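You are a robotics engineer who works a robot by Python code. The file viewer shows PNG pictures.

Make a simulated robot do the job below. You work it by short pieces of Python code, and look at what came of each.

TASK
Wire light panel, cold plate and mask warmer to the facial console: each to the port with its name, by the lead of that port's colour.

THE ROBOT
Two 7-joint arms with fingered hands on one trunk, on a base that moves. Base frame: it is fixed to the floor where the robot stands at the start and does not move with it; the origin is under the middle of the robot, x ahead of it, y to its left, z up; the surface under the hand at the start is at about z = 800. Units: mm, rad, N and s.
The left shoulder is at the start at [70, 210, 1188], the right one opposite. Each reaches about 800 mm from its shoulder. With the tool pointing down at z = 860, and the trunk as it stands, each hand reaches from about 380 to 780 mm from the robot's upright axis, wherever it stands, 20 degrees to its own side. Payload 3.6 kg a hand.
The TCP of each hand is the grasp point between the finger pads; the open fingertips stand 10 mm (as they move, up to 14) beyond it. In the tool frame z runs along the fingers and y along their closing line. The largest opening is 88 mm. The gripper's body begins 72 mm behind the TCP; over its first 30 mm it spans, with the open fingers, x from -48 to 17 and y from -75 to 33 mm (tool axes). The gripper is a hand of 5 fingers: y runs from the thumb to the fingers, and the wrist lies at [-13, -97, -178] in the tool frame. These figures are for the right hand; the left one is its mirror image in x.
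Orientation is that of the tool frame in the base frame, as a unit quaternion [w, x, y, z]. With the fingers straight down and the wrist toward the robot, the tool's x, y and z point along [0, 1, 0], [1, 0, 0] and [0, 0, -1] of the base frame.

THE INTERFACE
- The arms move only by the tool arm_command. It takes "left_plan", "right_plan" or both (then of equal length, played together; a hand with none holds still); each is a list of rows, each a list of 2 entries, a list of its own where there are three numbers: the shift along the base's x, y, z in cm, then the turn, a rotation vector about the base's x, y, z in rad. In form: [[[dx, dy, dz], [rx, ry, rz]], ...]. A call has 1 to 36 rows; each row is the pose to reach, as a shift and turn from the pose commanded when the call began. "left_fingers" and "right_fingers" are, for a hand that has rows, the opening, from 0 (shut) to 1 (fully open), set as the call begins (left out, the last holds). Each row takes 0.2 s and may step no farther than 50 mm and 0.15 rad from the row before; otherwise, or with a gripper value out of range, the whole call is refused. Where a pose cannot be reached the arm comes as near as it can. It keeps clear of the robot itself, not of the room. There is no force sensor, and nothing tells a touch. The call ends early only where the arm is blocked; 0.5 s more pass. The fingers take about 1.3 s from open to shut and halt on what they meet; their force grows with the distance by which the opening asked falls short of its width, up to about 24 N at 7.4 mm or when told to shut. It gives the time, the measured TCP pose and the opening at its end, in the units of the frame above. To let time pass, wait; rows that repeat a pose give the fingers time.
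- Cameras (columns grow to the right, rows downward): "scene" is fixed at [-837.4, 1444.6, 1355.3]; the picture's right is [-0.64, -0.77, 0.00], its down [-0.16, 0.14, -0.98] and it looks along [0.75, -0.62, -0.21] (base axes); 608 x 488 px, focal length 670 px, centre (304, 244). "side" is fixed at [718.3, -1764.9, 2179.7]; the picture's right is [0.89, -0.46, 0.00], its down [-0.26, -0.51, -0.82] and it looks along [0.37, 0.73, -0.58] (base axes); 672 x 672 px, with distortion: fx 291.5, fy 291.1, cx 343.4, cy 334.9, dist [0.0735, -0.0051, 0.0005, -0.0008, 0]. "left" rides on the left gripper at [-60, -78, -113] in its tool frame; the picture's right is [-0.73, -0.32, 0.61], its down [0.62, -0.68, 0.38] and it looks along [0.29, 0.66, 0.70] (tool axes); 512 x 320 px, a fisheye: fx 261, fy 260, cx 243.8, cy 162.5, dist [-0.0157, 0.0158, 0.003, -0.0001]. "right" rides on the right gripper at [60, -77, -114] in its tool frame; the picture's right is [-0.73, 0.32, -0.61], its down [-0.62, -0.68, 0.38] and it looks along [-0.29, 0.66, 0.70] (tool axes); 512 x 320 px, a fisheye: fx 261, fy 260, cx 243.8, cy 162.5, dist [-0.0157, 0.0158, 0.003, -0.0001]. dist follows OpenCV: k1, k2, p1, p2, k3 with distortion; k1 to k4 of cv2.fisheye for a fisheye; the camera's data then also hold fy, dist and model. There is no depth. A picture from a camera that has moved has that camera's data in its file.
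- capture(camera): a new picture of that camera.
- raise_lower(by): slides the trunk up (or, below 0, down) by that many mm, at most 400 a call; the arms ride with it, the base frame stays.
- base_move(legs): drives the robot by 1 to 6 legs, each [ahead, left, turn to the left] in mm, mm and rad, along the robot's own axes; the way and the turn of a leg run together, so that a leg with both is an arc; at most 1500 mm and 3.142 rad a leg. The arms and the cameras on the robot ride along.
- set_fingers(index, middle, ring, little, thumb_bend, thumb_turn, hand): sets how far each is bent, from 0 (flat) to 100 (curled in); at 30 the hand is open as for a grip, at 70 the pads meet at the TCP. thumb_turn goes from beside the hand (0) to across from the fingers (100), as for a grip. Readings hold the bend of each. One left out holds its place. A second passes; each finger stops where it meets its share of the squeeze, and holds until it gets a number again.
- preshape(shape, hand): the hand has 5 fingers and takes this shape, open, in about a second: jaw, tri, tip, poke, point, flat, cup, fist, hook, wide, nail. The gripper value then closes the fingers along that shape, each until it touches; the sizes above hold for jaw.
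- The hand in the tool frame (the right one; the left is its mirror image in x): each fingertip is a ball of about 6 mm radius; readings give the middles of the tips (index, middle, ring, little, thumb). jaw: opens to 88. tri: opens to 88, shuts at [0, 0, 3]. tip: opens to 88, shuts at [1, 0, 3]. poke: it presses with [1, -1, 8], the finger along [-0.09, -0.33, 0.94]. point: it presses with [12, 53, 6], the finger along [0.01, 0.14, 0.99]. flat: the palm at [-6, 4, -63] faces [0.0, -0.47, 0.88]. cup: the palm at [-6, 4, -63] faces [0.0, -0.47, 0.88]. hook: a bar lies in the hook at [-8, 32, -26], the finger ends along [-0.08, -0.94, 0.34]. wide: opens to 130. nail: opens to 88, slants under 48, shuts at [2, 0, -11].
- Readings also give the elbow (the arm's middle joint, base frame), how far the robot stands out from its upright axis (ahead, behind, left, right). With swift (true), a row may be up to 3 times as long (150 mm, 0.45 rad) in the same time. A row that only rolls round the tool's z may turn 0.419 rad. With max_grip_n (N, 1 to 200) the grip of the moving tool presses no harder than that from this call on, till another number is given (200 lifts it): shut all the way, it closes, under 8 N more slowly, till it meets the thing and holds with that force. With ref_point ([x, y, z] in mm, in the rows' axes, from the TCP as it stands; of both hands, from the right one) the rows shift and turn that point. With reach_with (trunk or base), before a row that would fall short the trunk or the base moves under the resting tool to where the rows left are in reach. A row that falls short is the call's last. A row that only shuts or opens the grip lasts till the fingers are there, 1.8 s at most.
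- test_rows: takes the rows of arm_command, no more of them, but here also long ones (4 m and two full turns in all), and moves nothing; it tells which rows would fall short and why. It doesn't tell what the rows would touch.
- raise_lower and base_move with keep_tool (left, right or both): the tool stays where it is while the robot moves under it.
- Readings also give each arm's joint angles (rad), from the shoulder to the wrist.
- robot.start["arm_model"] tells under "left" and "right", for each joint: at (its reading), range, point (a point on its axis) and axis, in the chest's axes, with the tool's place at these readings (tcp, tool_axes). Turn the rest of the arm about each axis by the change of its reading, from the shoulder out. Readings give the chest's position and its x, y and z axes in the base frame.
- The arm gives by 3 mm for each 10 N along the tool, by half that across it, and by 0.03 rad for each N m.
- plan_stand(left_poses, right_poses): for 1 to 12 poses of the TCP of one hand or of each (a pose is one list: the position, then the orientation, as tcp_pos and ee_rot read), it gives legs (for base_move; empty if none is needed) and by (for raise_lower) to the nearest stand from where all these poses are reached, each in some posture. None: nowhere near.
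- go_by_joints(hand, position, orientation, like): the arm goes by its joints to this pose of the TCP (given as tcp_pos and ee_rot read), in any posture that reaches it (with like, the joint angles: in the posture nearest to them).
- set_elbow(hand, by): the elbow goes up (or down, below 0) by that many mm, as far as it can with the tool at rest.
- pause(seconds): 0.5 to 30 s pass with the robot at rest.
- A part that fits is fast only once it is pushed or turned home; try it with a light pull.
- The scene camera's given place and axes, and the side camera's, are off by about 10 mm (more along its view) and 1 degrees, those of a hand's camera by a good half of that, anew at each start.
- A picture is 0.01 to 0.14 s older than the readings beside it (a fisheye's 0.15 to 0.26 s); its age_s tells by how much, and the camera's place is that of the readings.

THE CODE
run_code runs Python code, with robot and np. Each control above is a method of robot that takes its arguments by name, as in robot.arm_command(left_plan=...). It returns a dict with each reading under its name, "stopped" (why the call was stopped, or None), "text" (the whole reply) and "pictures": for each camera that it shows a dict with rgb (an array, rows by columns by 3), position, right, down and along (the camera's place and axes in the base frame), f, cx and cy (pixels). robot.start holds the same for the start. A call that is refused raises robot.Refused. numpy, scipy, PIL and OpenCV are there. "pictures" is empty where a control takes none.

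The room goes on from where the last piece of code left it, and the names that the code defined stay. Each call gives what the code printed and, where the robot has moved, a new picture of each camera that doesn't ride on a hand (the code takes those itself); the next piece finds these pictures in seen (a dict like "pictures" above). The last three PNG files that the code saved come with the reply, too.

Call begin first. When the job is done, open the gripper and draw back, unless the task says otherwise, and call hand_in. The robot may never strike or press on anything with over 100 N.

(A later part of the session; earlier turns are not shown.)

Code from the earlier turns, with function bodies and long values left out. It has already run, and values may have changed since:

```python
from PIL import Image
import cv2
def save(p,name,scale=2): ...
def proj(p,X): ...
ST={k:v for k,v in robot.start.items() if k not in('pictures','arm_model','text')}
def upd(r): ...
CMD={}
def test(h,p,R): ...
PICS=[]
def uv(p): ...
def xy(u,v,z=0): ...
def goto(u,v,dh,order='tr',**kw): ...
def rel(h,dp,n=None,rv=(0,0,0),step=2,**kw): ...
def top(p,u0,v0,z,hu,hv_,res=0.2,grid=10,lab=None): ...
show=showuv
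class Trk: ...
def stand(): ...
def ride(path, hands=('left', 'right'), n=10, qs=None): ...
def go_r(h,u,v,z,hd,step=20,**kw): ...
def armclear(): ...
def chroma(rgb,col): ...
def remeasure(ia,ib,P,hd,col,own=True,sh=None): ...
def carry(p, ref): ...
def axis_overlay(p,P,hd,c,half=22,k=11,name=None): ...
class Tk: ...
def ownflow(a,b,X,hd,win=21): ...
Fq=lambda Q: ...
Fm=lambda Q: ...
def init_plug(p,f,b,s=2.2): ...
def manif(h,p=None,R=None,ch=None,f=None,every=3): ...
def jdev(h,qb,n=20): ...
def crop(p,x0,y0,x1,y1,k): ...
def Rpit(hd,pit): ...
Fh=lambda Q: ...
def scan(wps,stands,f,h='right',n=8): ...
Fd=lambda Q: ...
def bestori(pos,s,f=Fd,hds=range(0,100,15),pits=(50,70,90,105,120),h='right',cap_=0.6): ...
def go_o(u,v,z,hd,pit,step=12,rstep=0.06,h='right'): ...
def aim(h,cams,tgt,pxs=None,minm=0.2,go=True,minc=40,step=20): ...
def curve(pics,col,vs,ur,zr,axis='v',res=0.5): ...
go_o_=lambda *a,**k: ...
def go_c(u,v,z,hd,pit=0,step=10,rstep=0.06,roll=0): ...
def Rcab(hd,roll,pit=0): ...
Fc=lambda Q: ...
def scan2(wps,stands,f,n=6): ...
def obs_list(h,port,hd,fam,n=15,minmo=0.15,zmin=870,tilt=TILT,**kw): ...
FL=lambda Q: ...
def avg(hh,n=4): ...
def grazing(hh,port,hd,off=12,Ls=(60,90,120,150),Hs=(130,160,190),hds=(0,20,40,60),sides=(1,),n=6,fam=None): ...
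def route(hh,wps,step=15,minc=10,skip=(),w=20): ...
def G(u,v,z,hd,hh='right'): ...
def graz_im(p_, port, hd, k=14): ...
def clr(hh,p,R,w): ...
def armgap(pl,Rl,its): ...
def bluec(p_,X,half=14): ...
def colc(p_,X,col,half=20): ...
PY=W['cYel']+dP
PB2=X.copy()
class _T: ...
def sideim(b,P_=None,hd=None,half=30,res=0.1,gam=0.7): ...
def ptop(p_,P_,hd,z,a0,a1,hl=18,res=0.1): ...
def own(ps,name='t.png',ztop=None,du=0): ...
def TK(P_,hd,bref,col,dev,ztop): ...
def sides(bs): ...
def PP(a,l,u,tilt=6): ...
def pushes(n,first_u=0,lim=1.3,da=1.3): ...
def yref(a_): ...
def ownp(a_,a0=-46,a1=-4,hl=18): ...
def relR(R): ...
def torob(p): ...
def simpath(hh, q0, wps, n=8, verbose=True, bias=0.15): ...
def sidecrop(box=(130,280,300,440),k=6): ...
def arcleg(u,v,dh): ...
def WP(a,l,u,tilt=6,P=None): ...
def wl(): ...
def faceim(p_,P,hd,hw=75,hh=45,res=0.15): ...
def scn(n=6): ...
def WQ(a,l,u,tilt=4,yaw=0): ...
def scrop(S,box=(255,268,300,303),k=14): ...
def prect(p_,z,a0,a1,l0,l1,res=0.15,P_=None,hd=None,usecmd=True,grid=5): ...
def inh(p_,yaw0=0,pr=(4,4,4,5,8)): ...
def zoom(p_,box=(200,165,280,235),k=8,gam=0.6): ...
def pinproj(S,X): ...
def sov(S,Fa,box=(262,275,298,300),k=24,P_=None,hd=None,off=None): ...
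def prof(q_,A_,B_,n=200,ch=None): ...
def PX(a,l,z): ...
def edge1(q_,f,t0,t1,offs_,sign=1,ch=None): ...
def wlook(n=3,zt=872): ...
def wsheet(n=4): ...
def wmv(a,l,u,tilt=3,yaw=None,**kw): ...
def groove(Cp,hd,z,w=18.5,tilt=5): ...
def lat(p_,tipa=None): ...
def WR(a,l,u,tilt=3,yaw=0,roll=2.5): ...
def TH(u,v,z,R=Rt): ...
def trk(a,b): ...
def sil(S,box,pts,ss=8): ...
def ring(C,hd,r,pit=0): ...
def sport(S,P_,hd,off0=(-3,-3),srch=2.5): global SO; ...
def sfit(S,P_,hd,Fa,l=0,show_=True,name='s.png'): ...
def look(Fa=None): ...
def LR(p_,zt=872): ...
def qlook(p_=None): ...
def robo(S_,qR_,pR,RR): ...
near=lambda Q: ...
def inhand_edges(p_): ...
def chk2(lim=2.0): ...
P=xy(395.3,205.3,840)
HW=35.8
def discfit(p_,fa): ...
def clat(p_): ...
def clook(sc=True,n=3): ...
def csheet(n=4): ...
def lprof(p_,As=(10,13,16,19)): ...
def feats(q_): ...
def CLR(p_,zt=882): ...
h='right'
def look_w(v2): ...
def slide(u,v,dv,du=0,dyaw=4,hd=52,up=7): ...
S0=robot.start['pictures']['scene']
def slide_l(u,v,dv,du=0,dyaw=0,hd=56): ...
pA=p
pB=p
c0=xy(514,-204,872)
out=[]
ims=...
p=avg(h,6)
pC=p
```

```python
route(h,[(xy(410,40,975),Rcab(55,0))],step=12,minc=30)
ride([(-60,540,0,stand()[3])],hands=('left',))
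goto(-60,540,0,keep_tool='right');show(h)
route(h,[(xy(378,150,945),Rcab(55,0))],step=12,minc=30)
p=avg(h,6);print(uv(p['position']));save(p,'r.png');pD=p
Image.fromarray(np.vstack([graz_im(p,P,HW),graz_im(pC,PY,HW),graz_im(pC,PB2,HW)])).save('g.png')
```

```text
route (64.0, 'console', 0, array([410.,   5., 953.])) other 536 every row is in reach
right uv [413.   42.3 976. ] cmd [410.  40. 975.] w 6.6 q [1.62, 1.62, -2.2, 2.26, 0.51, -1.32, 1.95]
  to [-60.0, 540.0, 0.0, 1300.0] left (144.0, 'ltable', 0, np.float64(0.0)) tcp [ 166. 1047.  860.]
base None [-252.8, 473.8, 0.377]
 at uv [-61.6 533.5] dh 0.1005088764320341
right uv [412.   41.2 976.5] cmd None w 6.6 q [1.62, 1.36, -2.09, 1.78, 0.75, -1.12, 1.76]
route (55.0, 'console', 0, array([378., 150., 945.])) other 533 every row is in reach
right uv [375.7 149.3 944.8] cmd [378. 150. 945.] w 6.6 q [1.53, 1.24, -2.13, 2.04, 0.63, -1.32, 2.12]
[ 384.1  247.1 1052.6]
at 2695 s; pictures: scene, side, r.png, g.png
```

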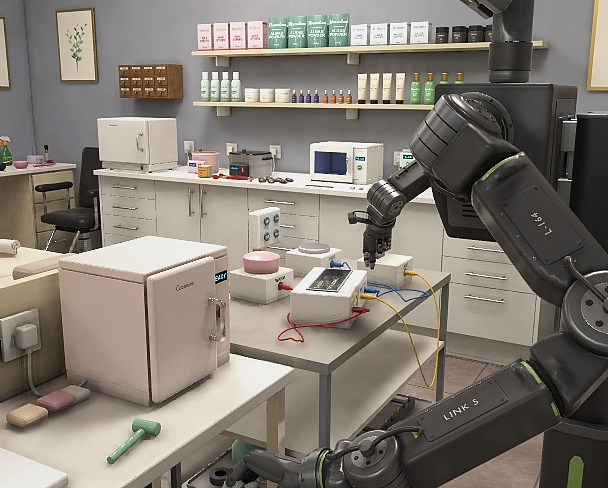

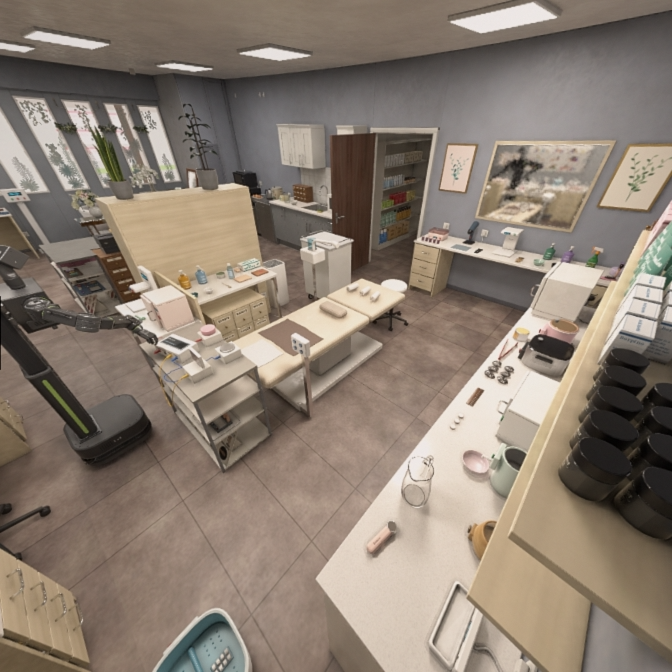

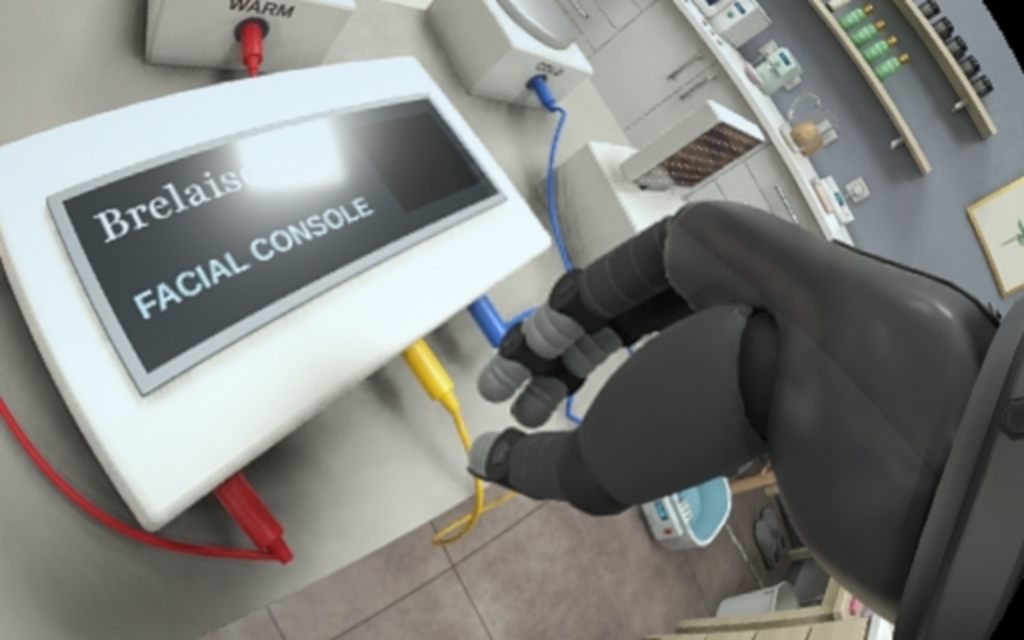

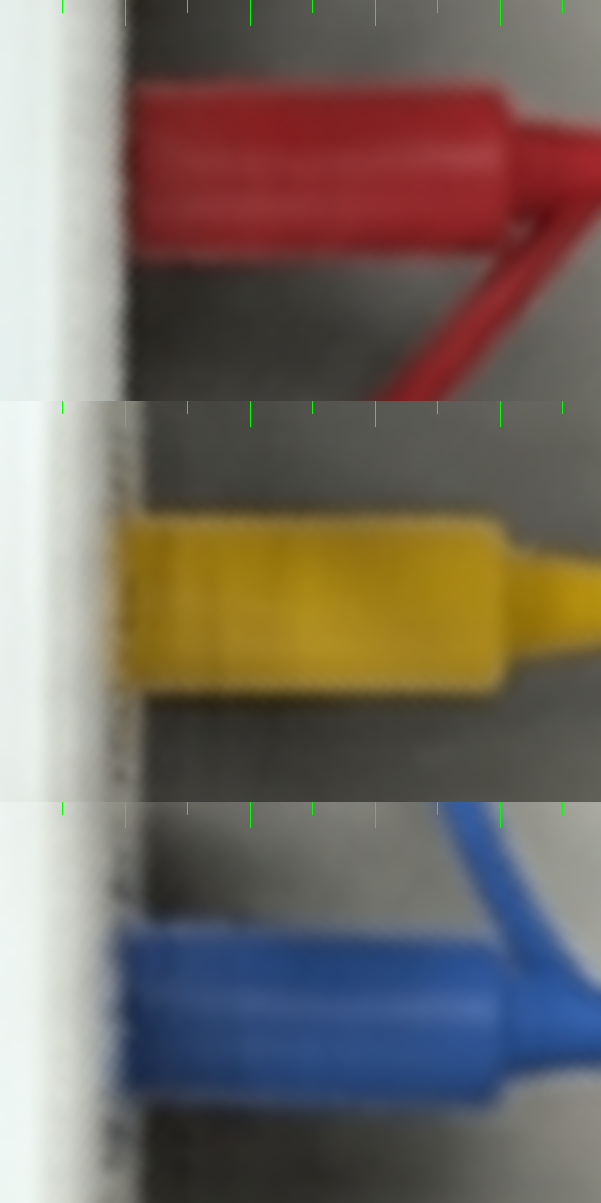

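```python
sd=robot.capture(camera='side')['pictures']['side']
K=np.array([[291.5,0,343.4],[0,291.1,334.9],[0,0,1]]);D_=np.array([0.0735,-0.0051,0.0005,-0.0008,0])
for px in [(25,450),(24,425),(5,470),(48,512),(65,437),(85,465),(150,425)]:
    n=cv2.undistortPoints(np.array([[px]],float),K,D_)[0,0];d=np.array(sd['right'])*n[0]+np.array(sd['down'])*n[1]+np.array(sd['along'])
    o=np.array(sd['position']);print(px,uv(o-d*o[2]/d[2]).round())
print(ST['stands out'],stand())
Image.fromarray(sd['rgb'][220:560,0:300]).resize((1200,1360),Image.BICUBIC).save('s.png')
for t in [(280,120,1000,45),(250,100,1000,40),(250,60,980,36)]:print(t,test(h,xy(*t[:3]),Rcab(t[3],0))[:90])
```

```text
(25, 450) [-507.  979.    0.]
(24, 425) [-467. 1300.    0.]
(5, 470) [-623.  869.    0.]
(48, 512) [-500.  258.    0.]
(65, 437) [-290.  896.    0.]
(85, 465) [-261.  476.    0.]
(150, 425) [186. 501.   0.]
[470.0, 267.0, 542.0, 564.0] [ -61.5  533.4    0.1 1296. ]
(280, 120, 1000, 45) right hand would fall short: row 3 (row 3: joint 3, 6 at its end (1 is at the shoulder); s
(250, 100, 1000, 40) right hand would fall short: row 2, 3 (row 2: joint 3, 6 at its end (1 is at the shoulder)
(250, 60, 980, 36) right hand would fall short: row 3, 4 (row 3: joint 3, 6 at its end (1 is at the shoulder)
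at 2695 s; pictures: scene, side, s.png
```

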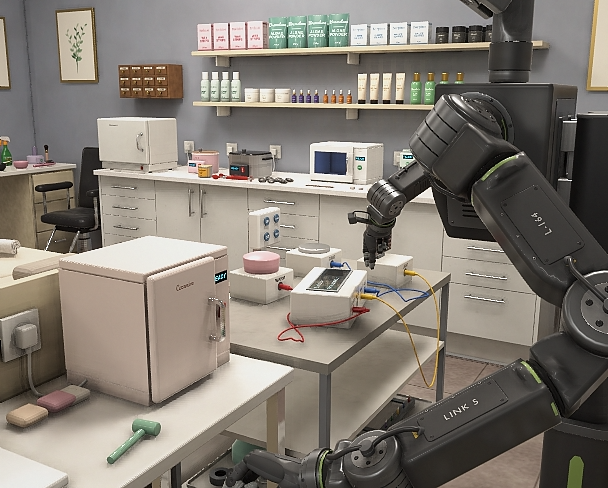

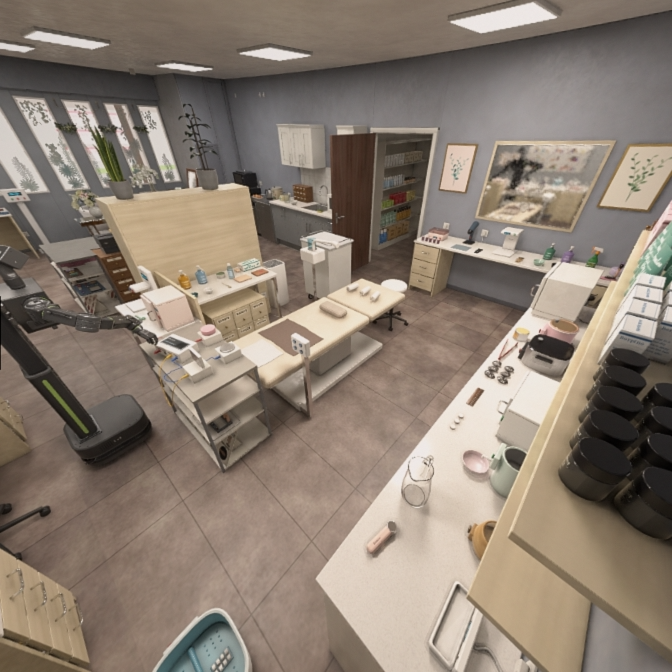

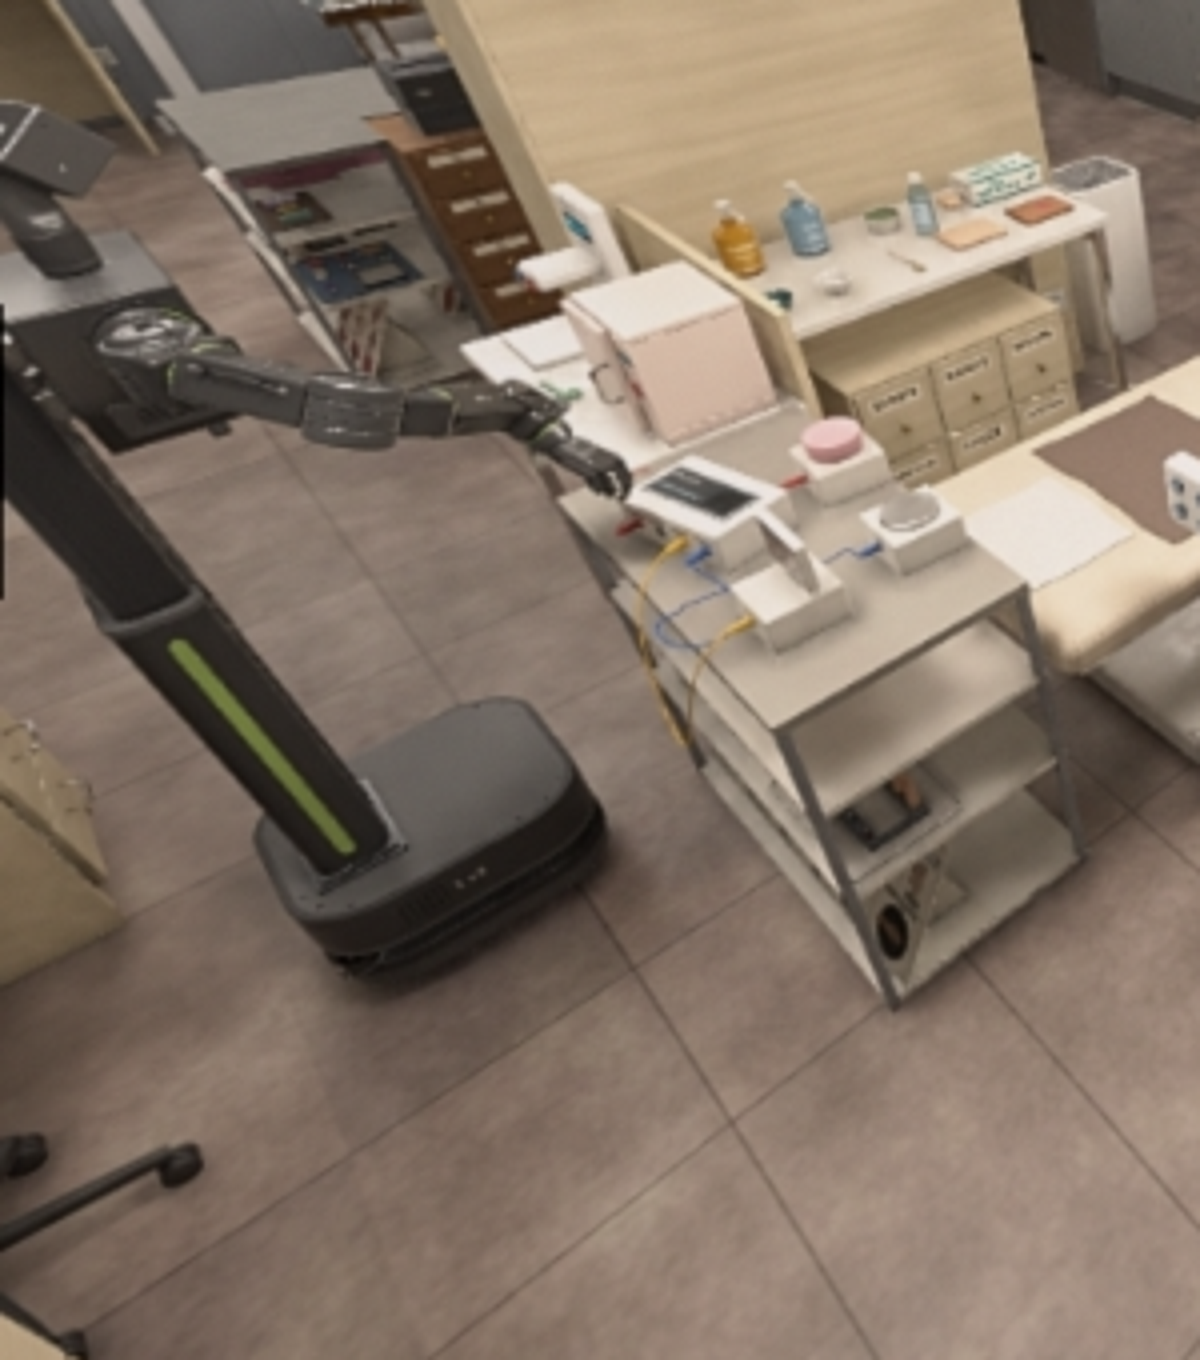

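```python
route(h,[(xy(385,100,990),Rcab(52,0))],step=12,minc=30)
goto(-110,533,0);CMD.clear();show(h)
ok=None
for t in [(220,-10,960,40),(240,0,960,45),(250,20,950,45),(270,30,960,48)]:
    r_=test(h,xy(*t[:3]),Rcab(t[3],0));print(t,r_[:90])
    if r_.startswith('every') and ok is None:ok=t
route(h,[(xy(*ok[:3]),Rcab(ok[3],0))],step=14,minc=30)
rel('right',[0,0,0],n=3,right_fingers=1.0)
rel('left',[0,0,0],n=3,left_fingers=1.0)
show('right');show('left')
upd(robot.pause(seconds=5))
p=avg(h,6);save(p,'r.png')
S3=scn(8)
Image.fromarray(np.vstack([scrop(S0,(0,190,460,488),2),scrop(S3,(0,190,460,488),2)])).save('s.png')
Image.fromarray(scrop(S3,(200,200,460,400),4)).save('s2.png')
```

```text
route (60.0, 'console', 0, array([379., 144., 951.])) other 536 every row is in reach
right uv [384.6 100.1 989.9] cmd [385. 100. 990.] w 6.6 q [1.62, 1.36, -2.06, 2.0, 0.73, -1.33, 1.93]
base None [-296.0, 457.9, 0.374]
 at uv [-107.6  534.5] dh -0.07137846210721221
right uv [335.3  98.8 991. ] cmd None w 6.6 q [1.62, 1.37, -2.06, 2.0, 0.73, -1.34, 1.92]
(220, -10, 960, 40) every row is in reach
right fingertips at the last pose, as now bent (base frame): [[222.0
(240, 0, 960, 45) every row is in reach
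right fingertips at the last pose, as now bent (base frame): [[237.0
(250, 20, 950, 45) every row is in reach
right fingertips at the last pose, as now bent (base frame): [[239.0
(270, 30, 960, 48) every row is in reach
right fingertips at the last pose, as now bent (base frame): [[254.0
route (131.0, 'console', 0, array([321.,  85., 987.])) other 574 every row is in reach
right uv [222.1  -9.2 962. ] cmd [220. -10. 960.] w 6.6 q [1.52, 1.76, -2.07, 2.03, 0.6, -1.18, 1.9]
right uv [222.2  -9.3 961.9] cmd [220. -10. 960.] w 85.2 q [1.52, 1.76, -2.07, 2.03, 0.6, -1.18, 1.9]
left uv [ 118.6 1047.   859.9] cmd None w 82.8 q [-0.94, 0.37, 0.61, 1.69, -0.57, 0.49, 0.57]
at 2714 s; pictures: scene, side, r.png, s.png, s2.png
```

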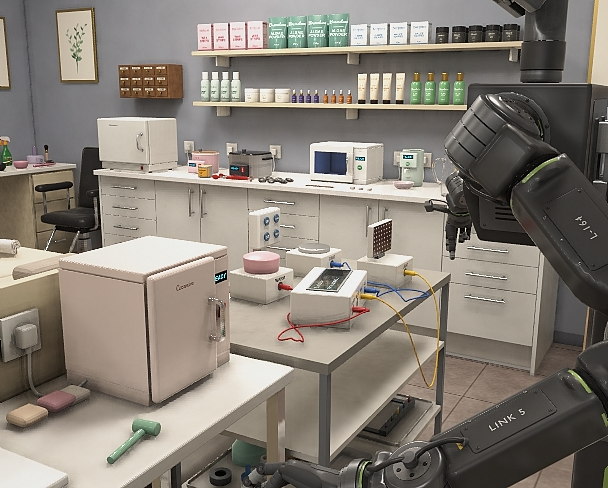

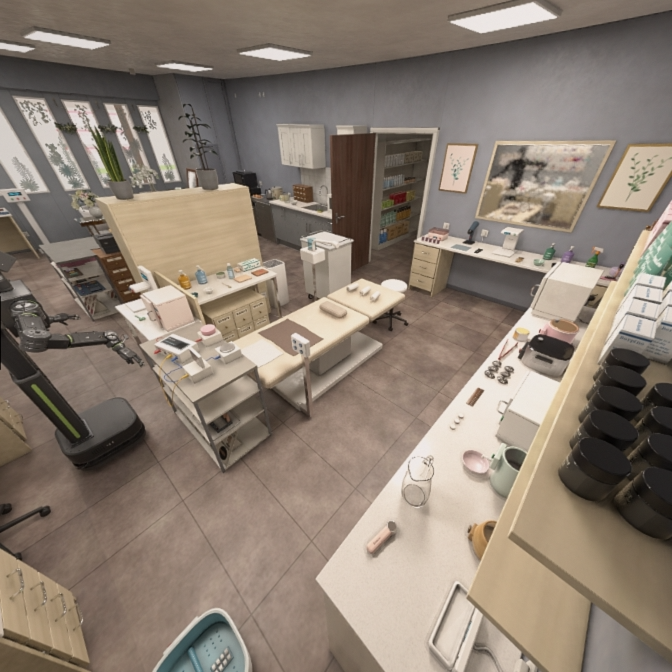

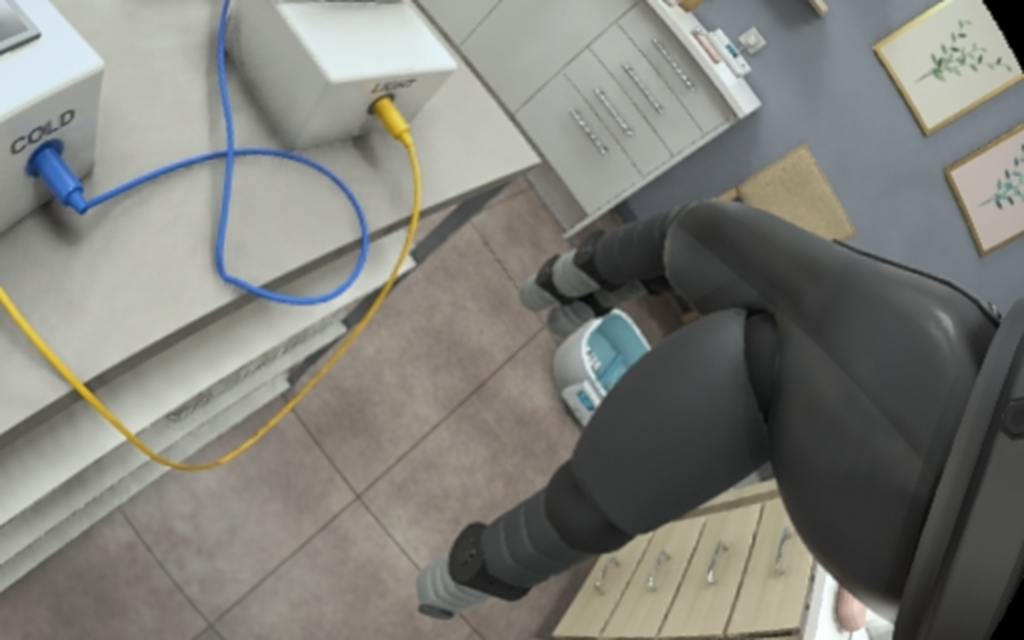

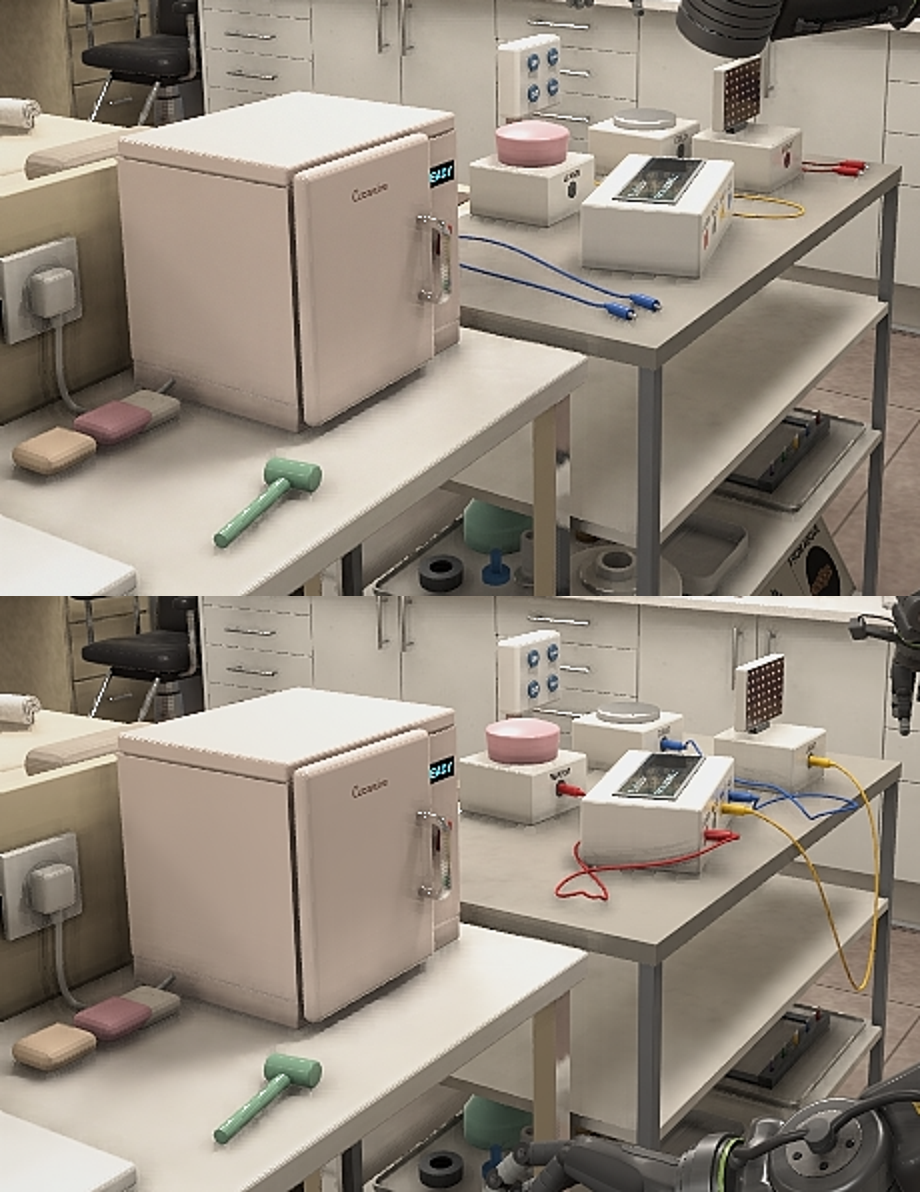

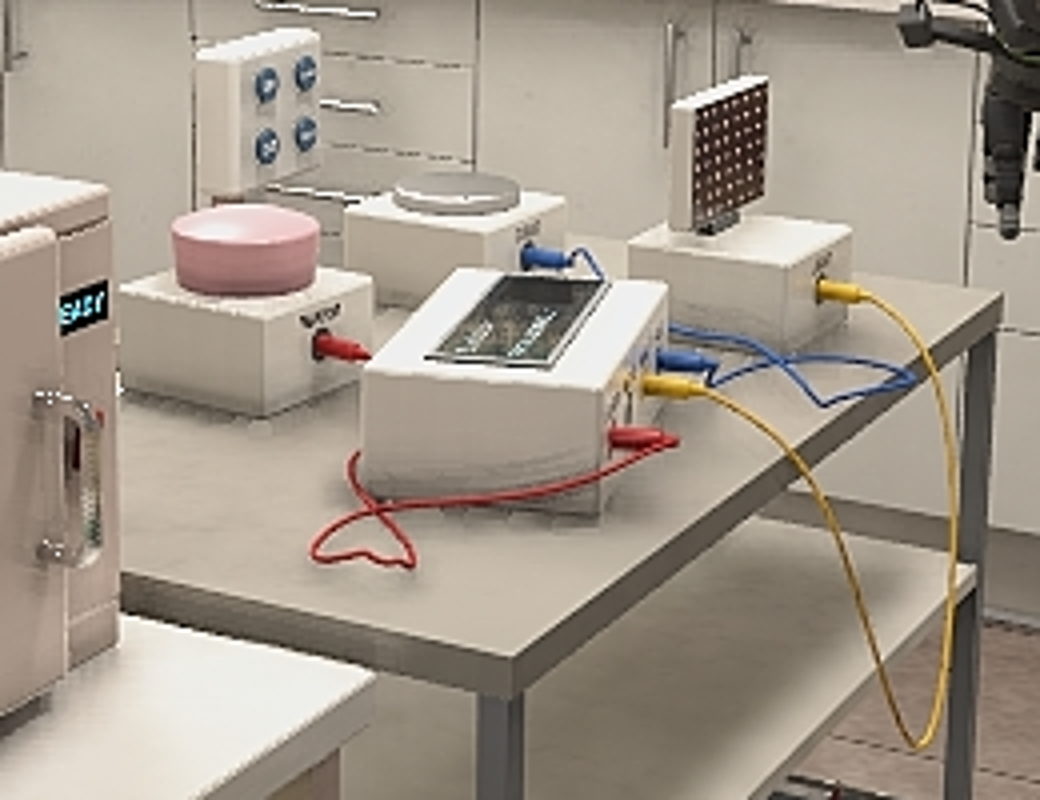

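```python
route(h,[(xy(235,50,915),Rcab(85,0))],step=14,minc=30)
p=avg(h,6);save(p,'r.png')
```

```text
route (132.0, 'table', 0, array([235.,  50., 915.])) other 616 every row is in reach
right uv [234.4  51.4 915.2] cmd [235.  50. 915.] w 85.2 q [1.38, 1.75, -2.13, 2.04, 0.32, -0.65, 1.54]
at 2716 s; pictures: scene, side, r.png
```

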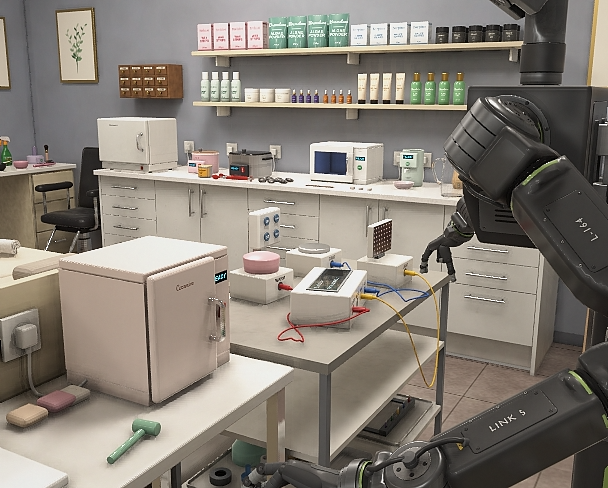

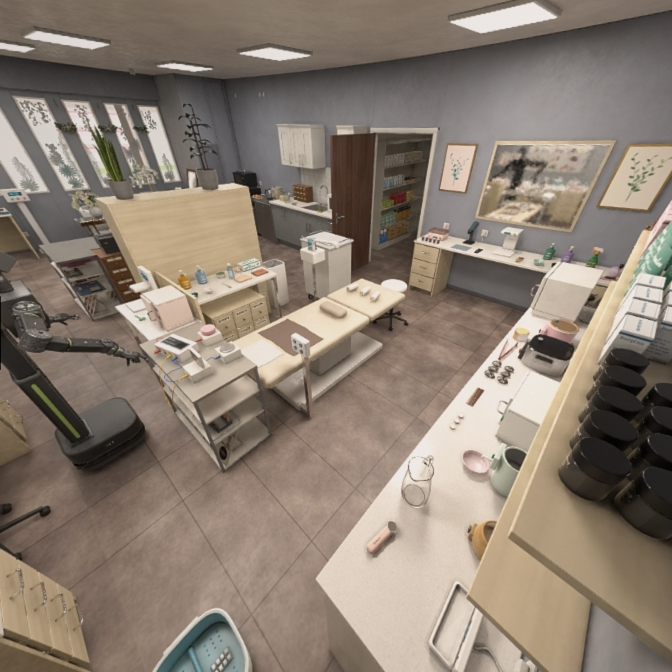

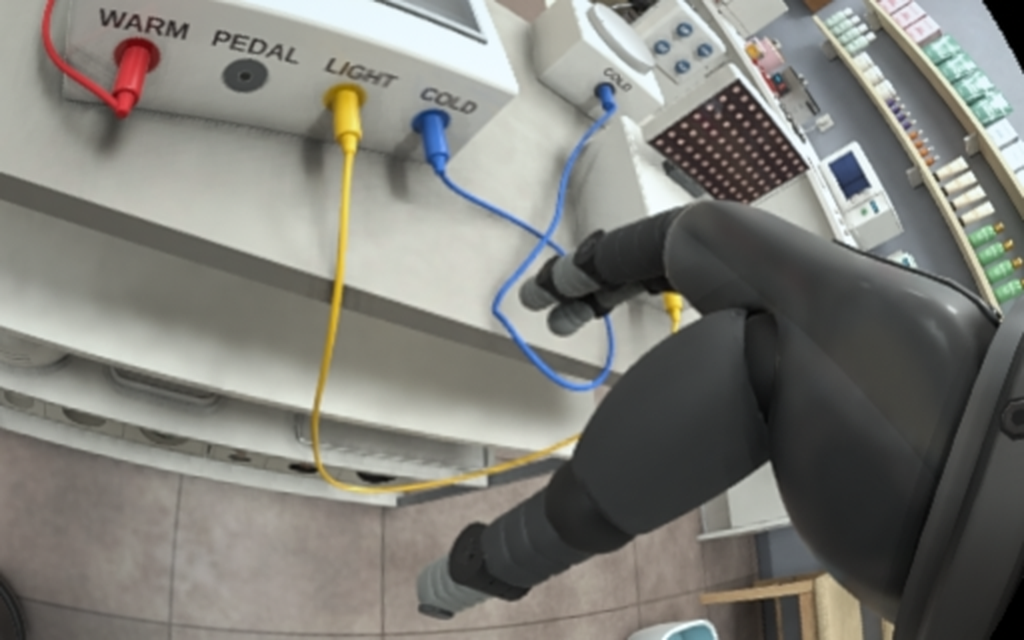

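```python
route(h,[(xy(205,-10,1000),Rcab(55,0))],step=14,minc=30)
upd(robot.pause(seconds=3));show('right');show('left')
S4=scn(8);Image.fromarray(scrop(S4,(200,200,460,400),4)).save('s2.png')
```

```text
route (142.0, 'table', 0, array([231.,  43., 926.])) other 616 every row is in reach
right uv [208.  -10.8 999.9] cmd [ 205.  -10. 1000.] w 85.2 q [1.41, 1.94, -1.87, 2.13, 0.66, -1.04, 1.55]
right uv [208.1 -10.7 999.7] cmd [ 205.  -10. 1000.] w 85.2 q [1.41, 1.94, -1.87, 2.13, 0.66, -1.04, 1.55]
left uv [ 118.4 1047.2  860. ] cmd None w 82.8 q [-0.95, 0.37, 0.61, 1.7, -0.57, 0.48, 0.57]
at 2721 s; pictures: scene, side, s2.png
```

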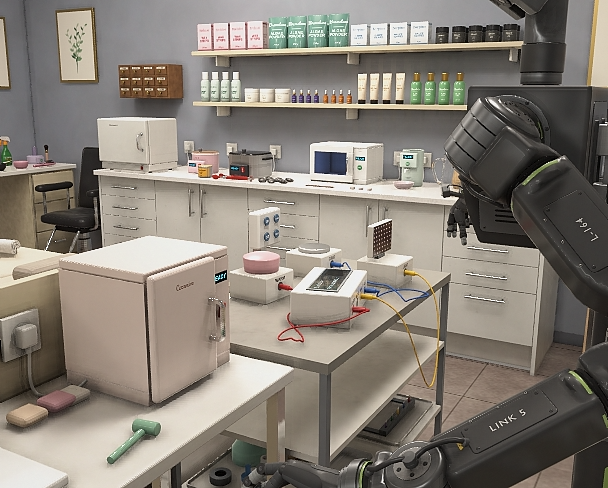

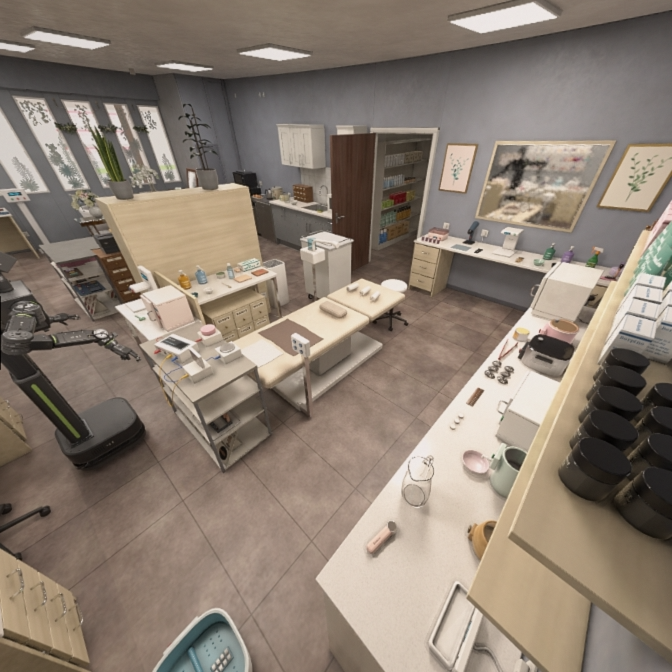

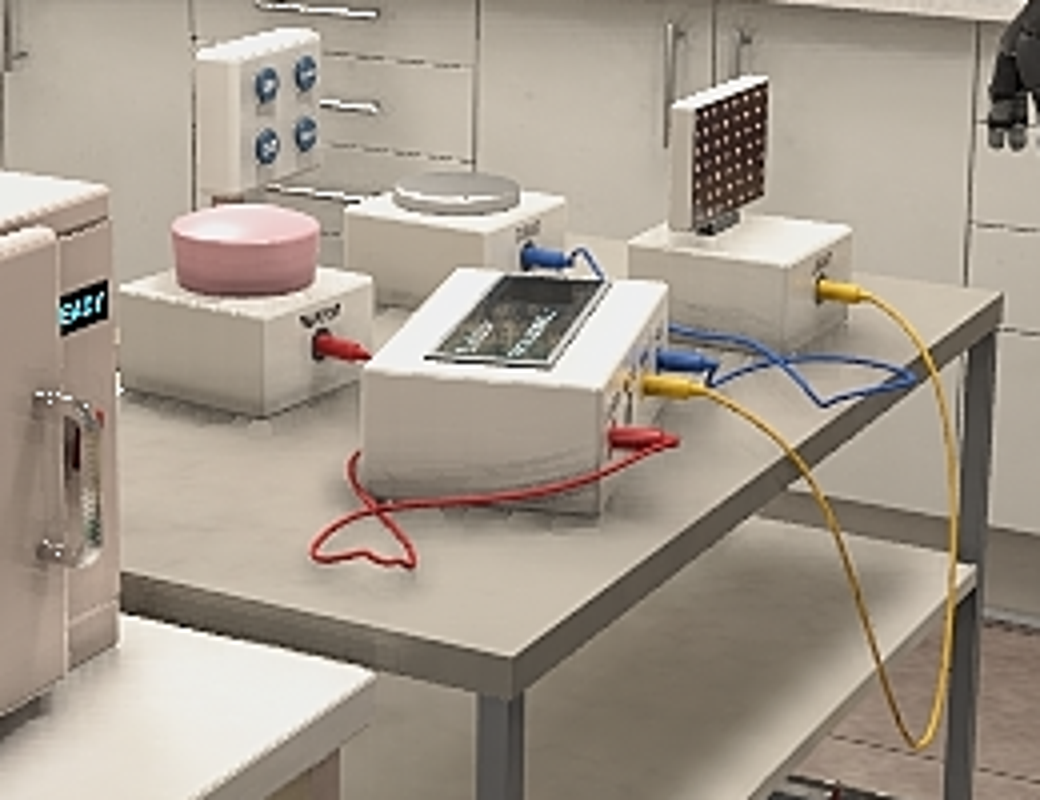

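Request:
hand_in()

```text
Handed in.
```

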